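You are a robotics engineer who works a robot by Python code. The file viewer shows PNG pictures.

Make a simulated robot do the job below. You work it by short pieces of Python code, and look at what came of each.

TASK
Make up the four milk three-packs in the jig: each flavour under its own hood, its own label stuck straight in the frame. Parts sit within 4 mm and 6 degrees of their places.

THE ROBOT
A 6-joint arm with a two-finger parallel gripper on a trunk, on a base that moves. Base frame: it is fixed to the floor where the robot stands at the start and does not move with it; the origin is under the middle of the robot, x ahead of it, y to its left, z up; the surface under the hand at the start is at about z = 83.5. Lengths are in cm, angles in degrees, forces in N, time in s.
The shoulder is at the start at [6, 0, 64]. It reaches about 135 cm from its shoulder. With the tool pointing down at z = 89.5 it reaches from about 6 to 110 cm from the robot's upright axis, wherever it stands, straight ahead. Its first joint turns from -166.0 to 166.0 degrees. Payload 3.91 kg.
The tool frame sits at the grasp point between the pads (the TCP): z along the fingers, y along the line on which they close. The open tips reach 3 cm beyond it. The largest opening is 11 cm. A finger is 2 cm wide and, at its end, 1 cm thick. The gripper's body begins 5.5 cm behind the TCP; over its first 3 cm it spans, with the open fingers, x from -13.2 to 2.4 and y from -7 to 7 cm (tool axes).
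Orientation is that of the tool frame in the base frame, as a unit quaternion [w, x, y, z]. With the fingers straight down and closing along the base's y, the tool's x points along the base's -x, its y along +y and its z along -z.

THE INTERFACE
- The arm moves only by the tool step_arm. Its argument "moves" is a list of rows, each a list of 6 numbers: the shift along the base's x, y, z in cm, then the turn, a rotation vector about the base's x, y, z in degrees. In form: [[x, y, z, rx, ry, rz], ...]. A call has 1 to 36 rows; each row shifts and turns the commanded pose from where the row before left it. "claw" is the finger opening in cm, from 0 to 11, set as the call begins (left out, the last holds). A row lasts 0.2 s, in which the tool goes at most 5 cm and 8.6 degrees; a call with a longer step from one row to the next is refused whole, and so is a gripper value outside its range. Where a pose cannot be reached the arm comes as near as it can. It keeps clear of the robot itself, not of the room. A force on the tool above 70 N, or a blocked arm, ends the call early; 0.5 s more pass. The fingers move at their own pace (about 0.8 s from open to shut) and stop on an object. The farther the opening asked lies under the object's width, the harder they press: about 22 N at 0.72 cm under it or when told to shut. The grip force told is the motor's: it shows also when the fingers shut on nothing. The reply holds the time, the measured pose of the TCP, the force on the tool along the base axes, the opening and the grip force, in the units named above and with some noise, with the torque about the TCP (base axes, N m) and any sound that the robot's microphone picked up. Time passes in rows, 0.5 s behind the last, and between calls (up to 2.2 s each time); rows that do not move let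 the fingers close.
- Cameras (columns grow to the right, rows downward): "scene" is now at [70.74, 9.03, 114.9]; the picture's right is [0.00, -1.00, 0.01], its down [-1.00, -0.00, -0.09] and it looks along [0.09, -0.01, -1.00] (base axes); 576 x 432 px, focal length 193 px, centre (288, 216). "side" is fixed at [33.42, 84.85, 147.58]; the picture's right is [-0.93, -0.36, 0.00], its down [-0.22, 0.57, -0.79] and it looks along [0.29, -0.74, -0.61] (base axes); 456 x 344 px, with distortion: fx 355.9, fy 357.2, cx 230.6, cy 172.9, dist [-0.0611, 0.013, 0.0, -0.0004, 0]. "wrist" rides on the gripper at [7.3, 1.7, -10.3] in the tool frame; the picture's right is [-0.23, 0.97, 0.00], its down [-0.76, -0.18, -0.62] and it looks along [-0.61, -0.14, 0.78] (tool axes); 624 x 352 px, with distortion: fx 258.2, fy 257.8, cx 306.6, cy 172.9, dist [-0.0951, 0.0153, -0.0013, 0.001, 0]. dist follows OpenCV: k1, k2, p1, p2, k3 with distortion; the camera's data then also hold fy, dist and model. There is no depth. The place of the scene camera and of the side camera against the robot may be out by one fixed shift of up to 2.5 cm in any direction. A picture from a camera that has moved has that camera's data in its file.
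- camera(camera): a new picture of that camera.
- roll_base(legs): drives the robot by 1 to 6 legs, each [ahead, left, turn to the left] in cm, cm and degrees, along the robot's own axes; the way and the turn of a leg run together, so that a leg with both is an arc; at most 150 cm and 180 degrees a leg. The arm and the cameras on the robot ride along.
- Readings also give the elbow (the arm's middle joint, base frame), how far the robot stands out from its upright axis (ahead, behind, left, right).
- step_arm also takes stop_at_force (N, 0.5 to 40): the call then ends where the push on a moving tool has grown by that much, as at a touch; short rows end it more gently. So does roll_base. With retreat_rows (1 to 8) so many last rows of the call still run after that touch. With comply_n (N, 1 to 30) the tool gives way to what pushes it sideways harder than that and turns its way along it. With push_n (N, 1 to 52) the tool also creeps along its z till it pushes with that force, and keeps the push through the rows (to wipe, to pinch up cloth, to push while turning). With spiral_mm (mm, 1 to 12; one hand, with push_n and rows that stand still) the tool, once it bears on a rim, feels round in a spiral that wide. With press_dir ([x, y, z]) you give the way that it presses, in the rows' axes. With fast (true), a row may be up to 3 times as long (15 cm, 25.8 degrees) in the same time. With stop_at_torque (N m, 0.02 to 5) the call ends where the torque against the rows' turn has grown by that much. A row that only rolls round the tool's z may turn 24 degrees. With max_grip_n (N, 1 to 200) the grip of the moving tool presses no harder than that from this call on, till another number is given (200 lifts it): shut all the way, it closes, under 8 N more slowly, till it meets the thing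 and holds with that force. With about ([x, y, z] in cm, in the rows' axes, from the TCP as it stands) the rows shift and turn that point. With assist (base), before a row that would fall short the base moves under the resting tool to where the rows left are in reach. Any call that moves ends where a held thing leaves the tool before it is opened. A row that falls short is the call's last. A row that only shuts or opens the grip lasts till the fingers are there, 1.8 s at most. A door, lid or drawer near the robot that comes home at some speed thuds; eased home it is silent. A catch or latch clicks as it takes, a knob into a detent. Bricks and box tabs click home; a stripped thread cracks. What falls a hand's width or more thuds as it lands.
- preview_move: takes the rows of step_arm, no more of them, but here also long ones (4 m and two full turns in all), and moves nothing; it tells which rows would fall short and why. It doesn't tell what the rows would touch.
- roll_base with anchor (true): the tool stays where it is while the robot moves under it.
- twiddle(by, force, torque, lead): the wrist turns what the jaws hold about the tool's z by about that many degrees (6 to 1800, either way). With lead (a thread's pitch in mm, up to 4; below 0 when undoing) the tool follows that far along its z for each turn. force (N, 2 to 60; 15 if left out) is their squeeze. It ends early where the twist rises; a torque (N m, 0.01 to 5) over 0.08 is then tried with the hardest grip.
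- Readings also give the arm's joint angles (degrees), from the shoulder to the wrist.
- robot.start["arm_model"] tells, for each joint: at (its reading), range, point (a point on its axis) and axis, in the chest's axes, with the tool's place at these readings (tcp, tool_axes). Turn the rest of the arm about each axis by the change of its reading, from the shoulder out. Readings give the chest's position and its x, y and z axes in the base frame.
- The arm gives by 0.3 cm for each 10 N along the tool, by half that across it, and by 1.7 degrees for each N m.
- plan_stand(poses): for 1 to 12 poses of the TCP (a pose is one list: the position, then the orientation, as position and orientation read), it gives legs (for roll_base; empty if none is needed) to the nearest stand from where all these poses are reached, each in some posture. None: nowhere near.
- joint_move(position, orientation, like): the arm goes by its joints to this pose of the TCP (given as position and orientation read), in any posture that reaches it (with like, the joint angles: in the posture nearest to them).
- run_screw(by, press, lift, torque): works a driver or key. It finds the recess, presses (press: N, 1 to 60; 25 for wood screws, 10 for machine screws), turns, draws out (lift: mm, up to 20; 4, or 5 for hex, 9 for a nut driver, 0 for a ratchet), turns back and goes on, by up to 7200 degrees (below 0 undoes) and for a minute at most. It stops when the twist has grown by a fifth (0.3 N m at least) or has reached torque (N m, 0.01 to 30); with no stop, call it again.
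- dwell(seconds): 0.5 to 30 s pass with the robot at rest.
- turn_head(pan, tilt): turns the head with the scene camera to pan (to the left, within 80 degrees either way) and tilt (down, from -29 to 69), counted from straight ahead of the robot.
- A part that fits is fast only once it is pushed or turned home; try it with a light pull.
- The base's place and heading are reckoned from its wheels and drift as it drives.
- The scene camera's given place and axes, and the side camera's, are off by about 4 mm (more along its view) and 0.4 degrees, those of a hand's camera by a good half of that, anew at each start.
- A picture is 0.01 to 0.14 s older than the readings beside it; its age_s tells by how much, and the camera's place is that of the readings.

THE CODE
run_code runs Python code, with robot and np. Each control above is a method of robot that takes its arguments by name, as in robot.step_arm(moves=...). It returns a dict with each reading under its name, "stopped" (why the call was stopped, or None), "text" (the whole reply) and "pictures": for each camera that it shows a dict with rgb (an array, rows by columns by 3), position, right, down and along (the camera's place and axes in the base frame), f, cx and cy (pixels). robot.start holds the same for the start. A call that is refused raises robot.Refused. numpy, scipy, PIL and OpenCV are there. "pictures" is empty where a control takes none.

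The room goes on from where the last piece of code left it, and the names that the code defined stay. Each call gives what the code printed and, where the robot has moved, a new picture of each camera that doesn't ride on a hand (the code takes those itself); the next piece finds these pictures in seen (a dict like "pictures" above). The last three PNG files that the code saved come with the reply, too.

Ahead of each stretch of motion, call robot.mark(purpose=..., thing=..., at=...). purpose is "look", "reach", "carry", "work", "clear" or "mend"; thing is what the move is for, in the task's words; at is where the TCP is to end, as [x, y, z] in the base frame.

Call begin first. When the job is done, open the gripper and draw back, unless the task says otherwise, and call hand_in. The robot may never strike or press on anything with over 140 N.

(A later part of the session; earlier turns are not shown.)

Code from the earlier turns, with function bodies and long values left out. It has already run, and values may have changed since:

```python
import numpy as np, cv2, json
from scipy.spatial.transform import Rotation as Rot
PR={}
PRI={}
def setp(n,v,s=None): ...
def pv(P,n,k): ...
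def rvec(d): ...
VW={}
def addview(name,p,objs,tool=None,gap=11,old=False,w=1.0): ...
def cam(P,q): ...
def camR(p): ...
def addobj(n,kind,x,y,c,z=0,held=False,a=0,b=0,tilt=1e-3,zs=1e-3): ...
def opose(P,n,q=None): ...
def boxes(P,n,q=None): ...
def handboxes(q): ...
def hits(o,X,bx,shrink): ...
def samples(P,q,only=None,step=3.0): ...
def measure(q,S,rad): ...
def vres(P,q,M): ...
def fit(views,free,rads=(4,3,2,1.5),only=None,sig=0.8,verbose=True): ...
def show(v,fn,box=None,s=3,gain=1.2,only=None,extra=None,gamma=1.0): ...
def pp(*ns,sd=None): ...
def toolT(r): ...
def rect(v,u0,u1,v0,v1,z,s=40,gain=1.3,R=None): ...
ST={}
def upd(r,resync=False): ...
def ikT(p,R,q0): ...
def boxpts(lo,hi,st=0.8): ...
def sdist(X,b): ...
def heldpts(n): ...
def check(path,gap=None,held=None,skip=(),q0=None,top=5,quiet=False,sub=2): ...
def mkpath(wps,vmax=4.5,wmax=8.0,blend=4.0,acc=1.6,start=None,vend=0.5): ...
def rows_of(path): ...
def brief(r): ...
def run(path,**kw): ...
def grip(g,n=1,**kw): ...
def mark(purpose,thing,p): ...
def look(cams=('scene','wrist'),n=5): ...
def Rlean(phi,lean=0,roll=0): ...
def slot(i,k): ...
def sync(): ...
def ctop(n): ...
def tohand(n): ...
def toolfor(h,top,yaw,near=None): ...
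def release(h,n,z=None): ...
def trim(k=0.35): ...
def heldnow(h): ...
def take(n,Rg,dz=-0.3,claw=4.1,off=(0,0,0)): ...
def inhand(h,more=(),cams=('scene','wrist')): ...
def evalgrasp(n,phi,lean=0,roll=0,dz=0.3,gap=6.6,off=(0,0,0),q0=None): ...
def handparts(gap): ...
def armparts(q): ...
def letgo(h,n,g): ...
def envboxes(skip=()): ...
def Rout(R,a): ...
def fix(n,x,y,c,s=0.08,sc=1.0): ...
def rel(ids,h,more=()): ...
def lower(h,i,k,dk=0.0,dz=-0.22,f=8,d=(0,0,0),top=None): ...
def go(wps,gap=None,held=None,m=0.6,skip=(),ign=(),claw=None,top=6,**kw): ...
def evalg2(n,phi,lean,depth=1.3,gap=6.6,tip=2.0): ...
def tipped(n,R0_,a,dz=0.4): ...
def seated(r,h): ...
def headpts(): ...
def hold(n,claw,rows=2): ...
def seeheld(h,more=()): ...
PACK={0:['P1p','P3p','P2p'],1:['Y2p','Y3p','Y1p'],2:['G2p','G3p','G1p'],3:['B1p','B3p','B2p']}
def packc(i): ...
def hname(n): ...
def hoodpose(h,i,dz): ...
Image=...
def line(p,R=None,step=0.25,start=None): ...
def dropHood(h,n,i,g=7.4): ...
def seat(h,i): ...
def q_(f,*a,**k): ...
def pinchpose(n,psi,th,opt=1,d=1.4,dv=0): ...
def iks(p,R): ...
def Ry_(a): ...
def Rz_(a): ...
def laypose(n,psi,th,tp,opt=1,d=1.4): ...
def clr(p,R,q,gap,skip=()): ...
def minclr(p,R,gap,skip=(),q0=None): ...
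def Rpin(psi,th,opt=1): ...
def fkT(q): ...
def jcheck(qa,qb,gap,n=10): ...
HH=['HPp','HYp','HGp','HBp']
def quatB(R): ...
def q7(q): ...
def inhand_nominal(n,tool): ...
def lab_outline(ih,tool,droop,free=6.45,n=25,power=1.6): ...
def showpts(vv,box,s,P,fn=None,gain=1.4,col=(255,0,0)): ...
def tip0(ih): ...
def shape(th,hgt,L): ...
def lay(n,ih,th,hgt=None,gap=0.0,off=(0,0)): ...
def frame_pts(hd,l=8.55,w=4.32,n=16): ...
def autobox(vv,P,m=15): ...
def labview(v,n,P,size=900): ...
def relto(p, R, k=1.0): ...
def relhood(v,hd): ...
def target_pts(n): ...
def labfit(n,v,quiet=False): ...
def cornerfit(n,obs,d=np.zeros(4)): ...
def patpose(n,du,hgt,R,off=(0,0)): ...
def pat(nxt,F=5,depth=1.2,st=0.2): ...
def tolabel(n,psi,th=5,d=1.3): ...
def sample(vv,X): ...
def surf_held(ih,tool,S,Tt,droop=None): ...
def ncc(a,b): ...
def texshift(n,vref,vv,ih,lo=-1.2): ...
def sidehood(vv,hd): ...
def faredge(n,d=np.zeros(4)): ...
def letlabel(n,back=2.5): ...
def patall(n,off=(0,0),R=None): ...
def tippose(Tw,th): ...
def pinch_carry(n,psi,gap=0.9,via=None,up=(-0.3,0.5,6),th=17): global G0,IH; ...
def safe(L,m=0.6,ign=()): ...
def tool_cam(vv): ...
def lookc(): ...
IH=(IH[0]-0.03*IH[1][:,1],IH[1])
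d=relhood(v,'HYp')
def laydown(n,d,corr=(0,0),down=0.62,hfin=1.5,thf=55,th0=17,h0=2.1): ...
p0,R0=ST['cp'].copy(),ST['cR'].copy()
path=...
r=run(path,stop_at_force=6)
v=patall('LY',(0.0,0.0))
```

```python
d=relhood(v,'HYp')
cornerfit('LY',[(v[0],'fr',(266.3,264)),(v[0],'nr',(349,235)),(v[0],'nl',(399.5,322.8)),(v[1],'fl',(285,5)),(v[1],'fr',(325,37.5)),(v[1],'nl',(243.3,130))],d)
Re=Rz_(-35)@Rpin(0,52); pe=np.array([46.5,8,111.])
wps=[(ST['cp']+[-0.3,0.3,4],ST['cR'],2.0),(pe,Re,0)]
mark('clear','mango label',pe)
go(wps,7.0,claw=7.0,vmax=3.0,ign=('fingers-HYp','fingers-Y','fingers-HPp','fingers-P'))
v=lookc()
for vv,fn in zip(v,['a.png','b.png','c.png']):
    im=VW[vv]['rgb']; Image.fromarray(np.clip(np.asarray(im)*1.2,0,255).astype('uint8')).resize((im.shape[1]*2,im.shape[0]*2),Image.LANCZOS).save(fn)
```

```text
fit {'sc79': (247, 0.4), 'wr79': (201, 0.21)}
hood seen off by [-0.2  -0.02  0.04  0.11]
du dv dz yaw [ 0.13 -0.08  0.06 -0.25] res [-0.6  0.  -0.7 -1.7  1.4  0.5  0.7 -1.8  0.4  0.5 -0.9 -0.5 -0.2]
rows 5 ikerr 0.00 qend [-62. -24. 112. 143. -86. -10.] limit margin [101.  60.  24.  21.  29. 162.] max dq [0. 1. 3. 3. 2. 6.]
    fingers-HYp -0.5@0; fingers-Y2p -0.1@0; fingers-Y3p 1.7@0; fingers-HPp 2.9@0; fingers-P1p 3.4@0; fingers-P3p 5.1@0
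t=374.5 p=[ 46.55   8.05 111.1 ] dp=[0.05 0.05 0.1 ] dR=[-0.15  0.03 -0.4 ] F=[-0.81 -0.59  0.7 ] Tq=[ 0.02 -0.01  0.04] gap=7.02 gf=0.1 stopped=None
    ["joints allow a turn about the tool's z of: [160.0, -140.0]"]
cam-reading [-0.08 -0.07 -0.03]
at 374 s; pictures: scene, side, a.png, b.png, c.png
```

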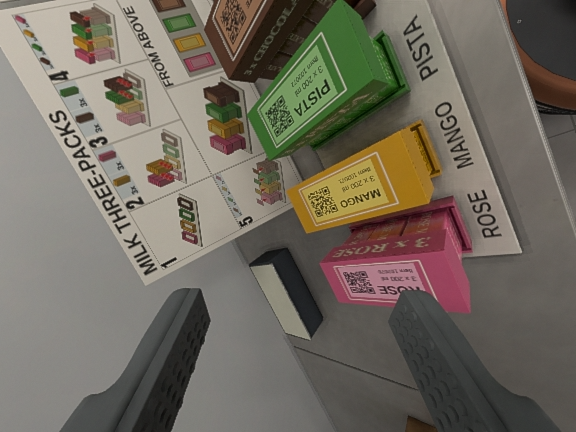

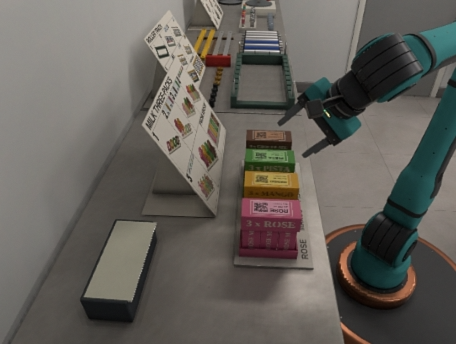

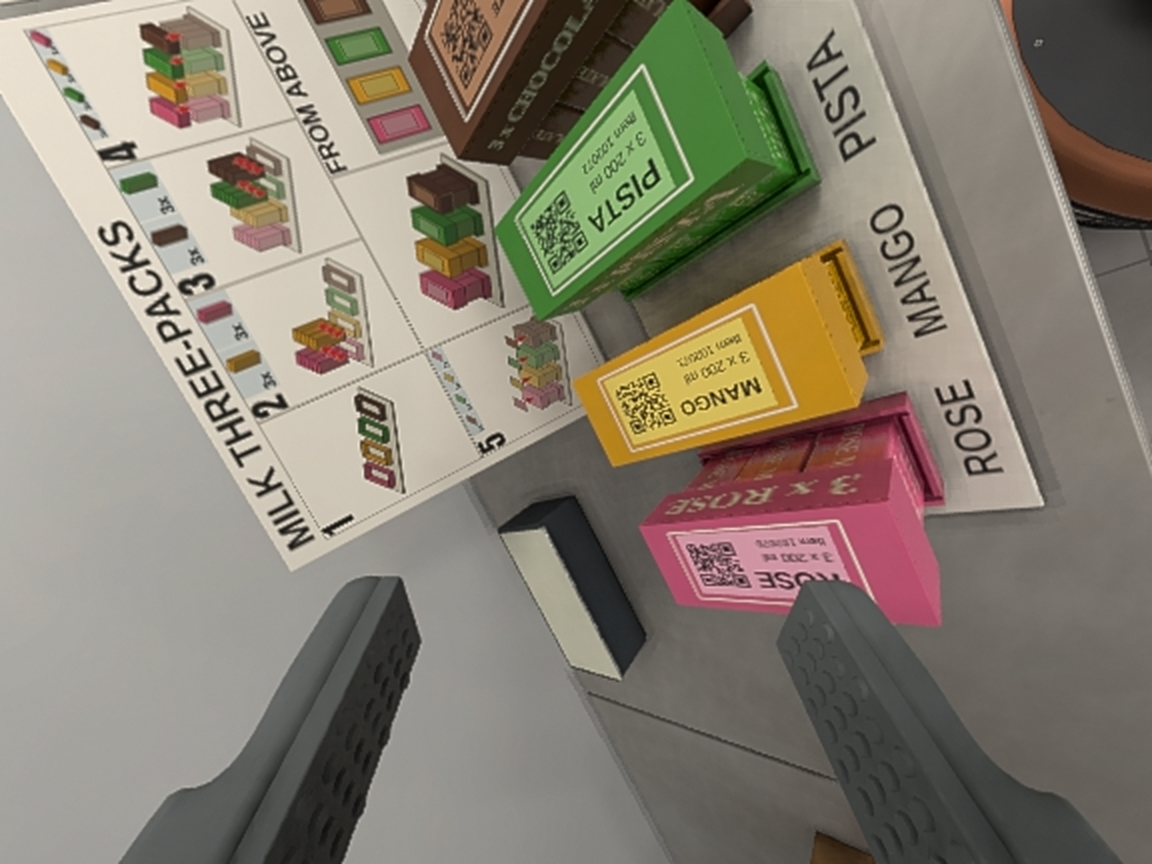

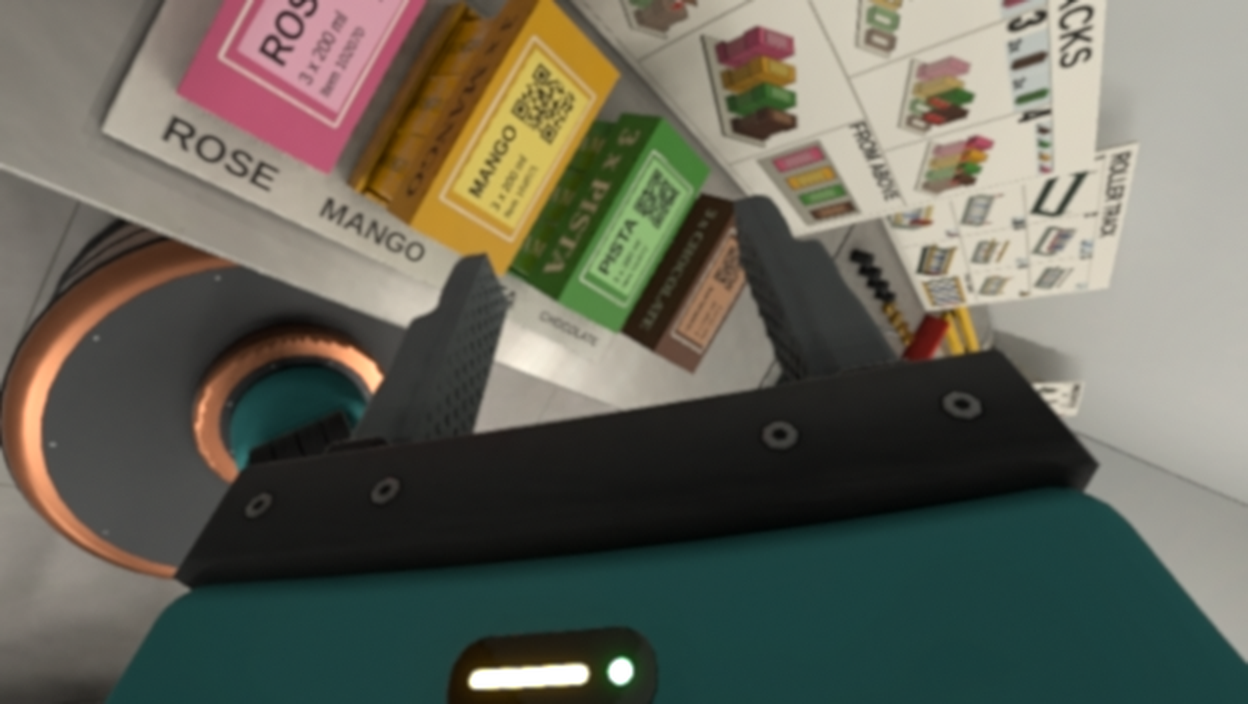

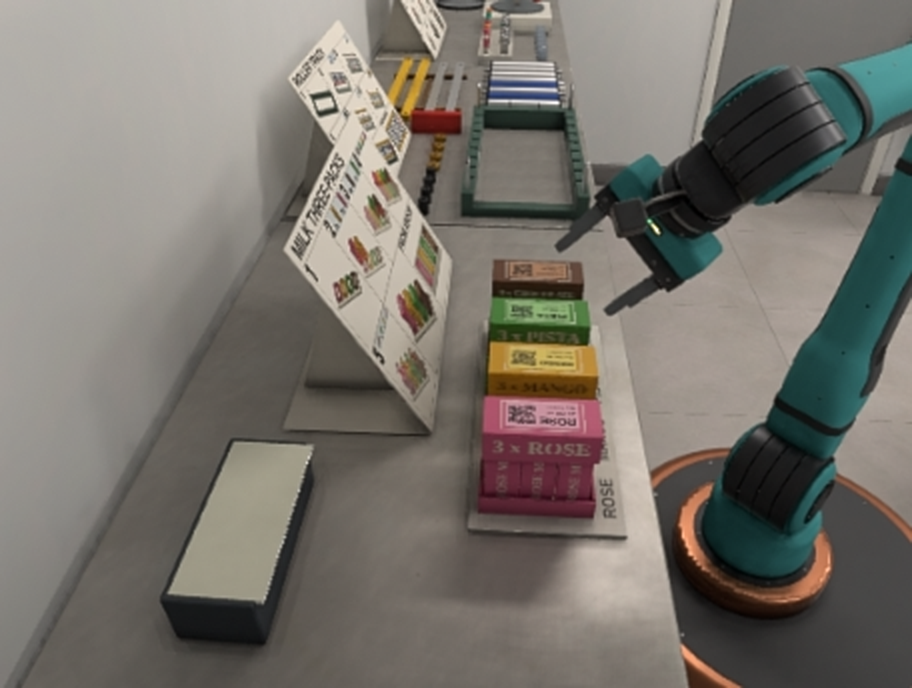

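```python
v2=lookc()
setp('HYp.x',51.5,0.3)
for n in HH:
    PRI[n+'.x']=(PR[n+'.x'],0.3); PRI[n+'.y']=(PR[n+'.y'],0.3); PRI[n+'.z']=(PR[n+'.z'],0.15); PRI[n+'.c']=(PR[n+'.c'],1.0)
jig0={k:PR[k] for k in PR if k.startswith('jig.')}
fit(v+v2,HH,only=HH,rads=(3,2,1.5))
for n,i in (('HPp',0),('HYp',1),('HGp',2),('HBp',3)):
    t=np.ravel(ctop(n)); print(n,np.round(t,2),'yaw',round(PR[n+'.c'],2),'vs pocket',np.round(t[:2]-[PR['jig.x'],PR['jig.y']+(1.5-i)*PR['jig.p']],2))
show(v[0],'a.png',(200,0,530,330),3); show(v[1],'b.png',(60,0,400,200),3); show(v[2],'c.png',(225,120,325,275),6)
```

```text
cam-reading [0. 0. 0.]
fit {'sc80': (682, 0.12), 'wr80': (494, 0.18), 'si80': (273, 0.22), 'sc81': (680, 0.12), 'wr81': (495, 0.18), 'si81': (274, 0.22)}
HPp [51.78 14.73 96.55] yaw 0.31 vs pocket [0.02 0.02]
HYp [51.49  5.23 96.55] yaw -0.29 vs pocket [-0.27  0.  ]
HGp [51.66 -4.19 96.54] yaw 0.06 vs pocket [-0.11  0.07]
HBp [ 51.72 -13.8   96.54] yaw 0.09 vs pocket [-0.04 -0.04]
at 374 s; pictures: a.png, b.png, c.png
```

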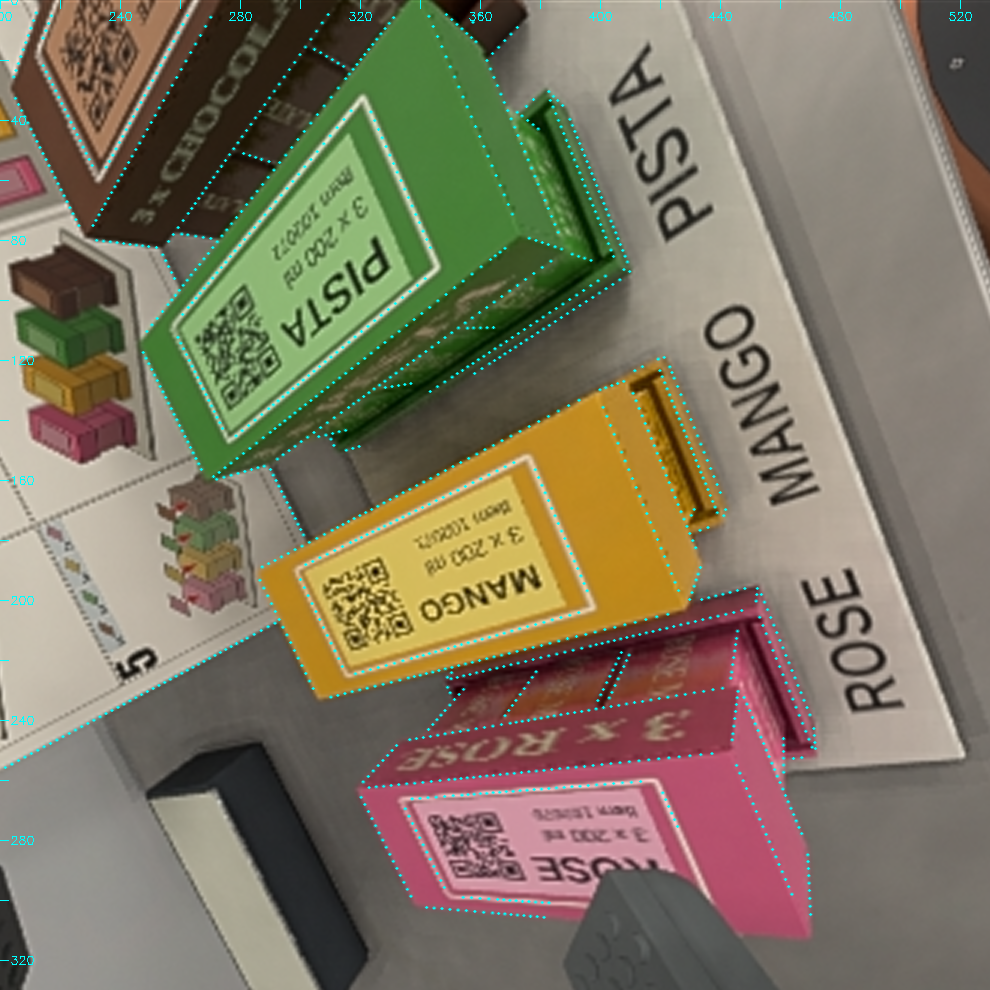

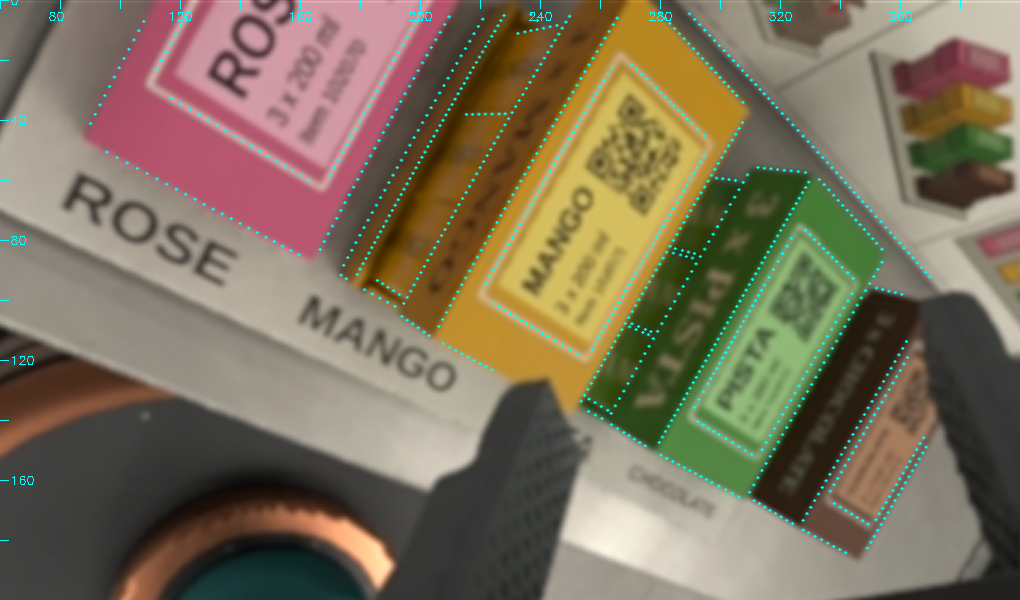

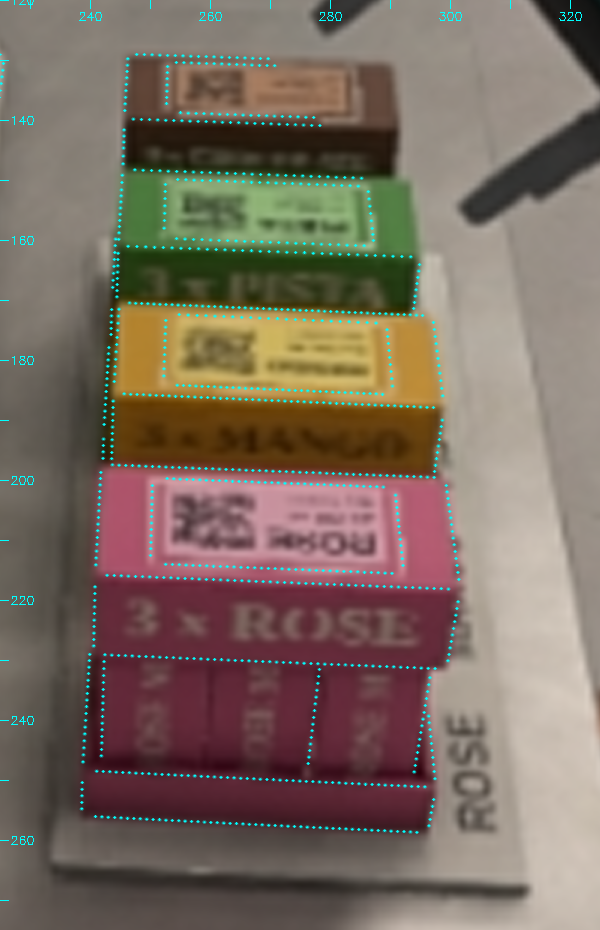

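```python
oldP=dict(PR); oldI=dict(PRI)
for k in PR:
    if k.startswith('jig.') and k not in('jig.x','jig.y','jig.c'): PRI[k]=(PR[k],0.001)
PRI['jig.x']=(PR['jig.x'],0.3); PRI['jig.y']=(PR['jig.y'],0.3); PRI['jig.c']=(PR['jig.c'],0.3)
for vs in (v[:2],[v[2]],['sc78','wr78'],['sc79','wr79'],['sc77','wr77']):
    PR.update(oldP)
    fit(vs,['jig'],only=['jig'],rads=(2.5,1.5,1.2),verbose=False); jx=(PR['jig.x'],PR['jig.y'],PR['jig.c'])
    for k in 'xy': PRI['HYp.'+k]=(oldP['HYp.'+k],0.3)
    fit(vs,['HYp'],only=['HYp'],rads=(3,2,1.5),verbose=False)
    print(vs,np.round(jx,2),'mango hood vs jig u',round(PR['HYp.x']-jx[0],2))
PR.update(oldP); PRI.update(oldI)
CS=[n for i in range(4) for n in PACK[i]]
for n in CS:
    for k,s in (('x',0.12),('y',0.12),('c',1.0)): PRI[n+'.'+k]=(PR[n+'.'+k],s)
fit(v+['sc78','wr78','sc79','sc77','sc72','sc61'],CS,only=CS,rads=(2,1.5,1.2))
for i in range(4):
    for n in sorted(PACK[i],key=lambda n:PR[n+'.x']):
        k=sorted(PACK[i],key=lambda n:PR[n+'.x']).index(n)
        print(n,'off',round(PR[n+'.x']-(PR['jig.x']+(k-1)*3.83),2),round(PR[n+'.y']-(PR['jig.y']+(1.5-i)*PR['jig.p']),2),'yaw',round((PR[n+'.c']+45)%90-45,1),'moved',round(PR[n+'.x']-oldP[n+'.x'],2),round(PR[n+'.y']-oldP[n+'.y'],2))
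ims=[]
for hd,vv in (('HPp','sc61'),('HYp',v[0]),('HGp',v[0]),('HBp','sc71')):
    c=np.ravel(ctop(hd)); S,Tt=np.meshgrid(np.arange(-6.4,6.4,0.0125),np.arange(3,-3,-0.0125))
    ims.append(np.clip(sample(vv,np.stack([S+c[0],Tt+c[1],0*S+c[2]],-1))*1.3,0,255).astype('uint8'))
Image.fromarray(np.vstack([np.hstack(ims[:2]),np.hstack(ims[2:])])).resize((1536,720)).save('a.png')
```

```text
['sc80', 'wr80'] [51.74  0.49 -0.01] mango hood vs jig u -0.25
['si80'] [51.68  0.41 -0.2 ] mango hood vs jig u -0.15
['sc78', 'wr78'] [51.74  0.49 -0.02] mango hood vs jig u -0.19
['sc79', 'wr79'] [51.74  0.5  -0.02] mango hood vs jig u -0.26
['sc77', 'wr77'] [51.66  0.5  -0.  ] mango hood vs jig u -0.06
fit {'sc80': (69, 0.14), 'wr80': (19, 0.27), 'si80': (8, 0.45), 'sc78': (71, 0.13), 'sc79': (72, 0.14), 'sc77': (30, 0.26), 'sc72': (29, 0.66), 'sc61': (54, 0.17)}
P1p off -0.01 0.01 yaw 0.6 moved -0.02 -0.03
P3p off 0.07 -0.1 yaw 0.7 moved 0.01 -0.0
P2p off 0.1 0.03 yaw 0.1 moved 0.04 0.03
Y2p off -0.12 0.05 yaw 1.0 moved -0.0 0.01
Y3p off -0.12 0.14 yaw -0.1 moved 0.04 0.09
Y1p off -0.14 -0.04 yaw 0.5 moved -0.02 0.05
G2p off -0.13 0.09 yaw 0.0 moved -0.01 0.11
G3p off -0.05 -0.01 yaw 0.1 moved 0.04 0.04
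G1p off -0.08 0.03 yaw 0.3 moved -0.03 0.03
B1p off -0.05 -0.1 yaw 0.5 moved -0.02 -0.09
B3p off -0.0 -0.02 yaw -0.8 moved 0.03 0.02
B2p off 0.09 -0.06 yaw 0.1 moved -0.0 -0.0
at 374 s; pictures: a.png
```

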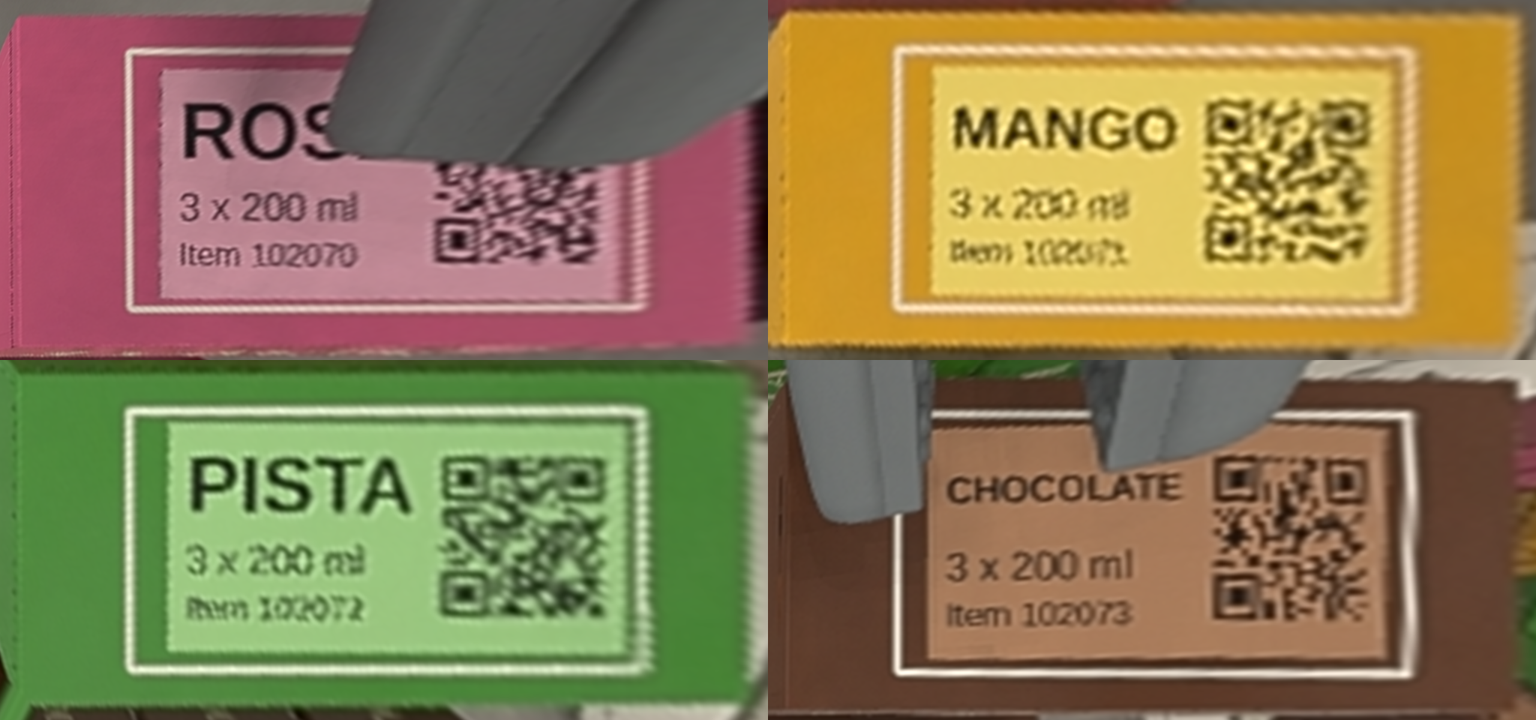

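Request:
hand_in()

```text
Handed in.
```

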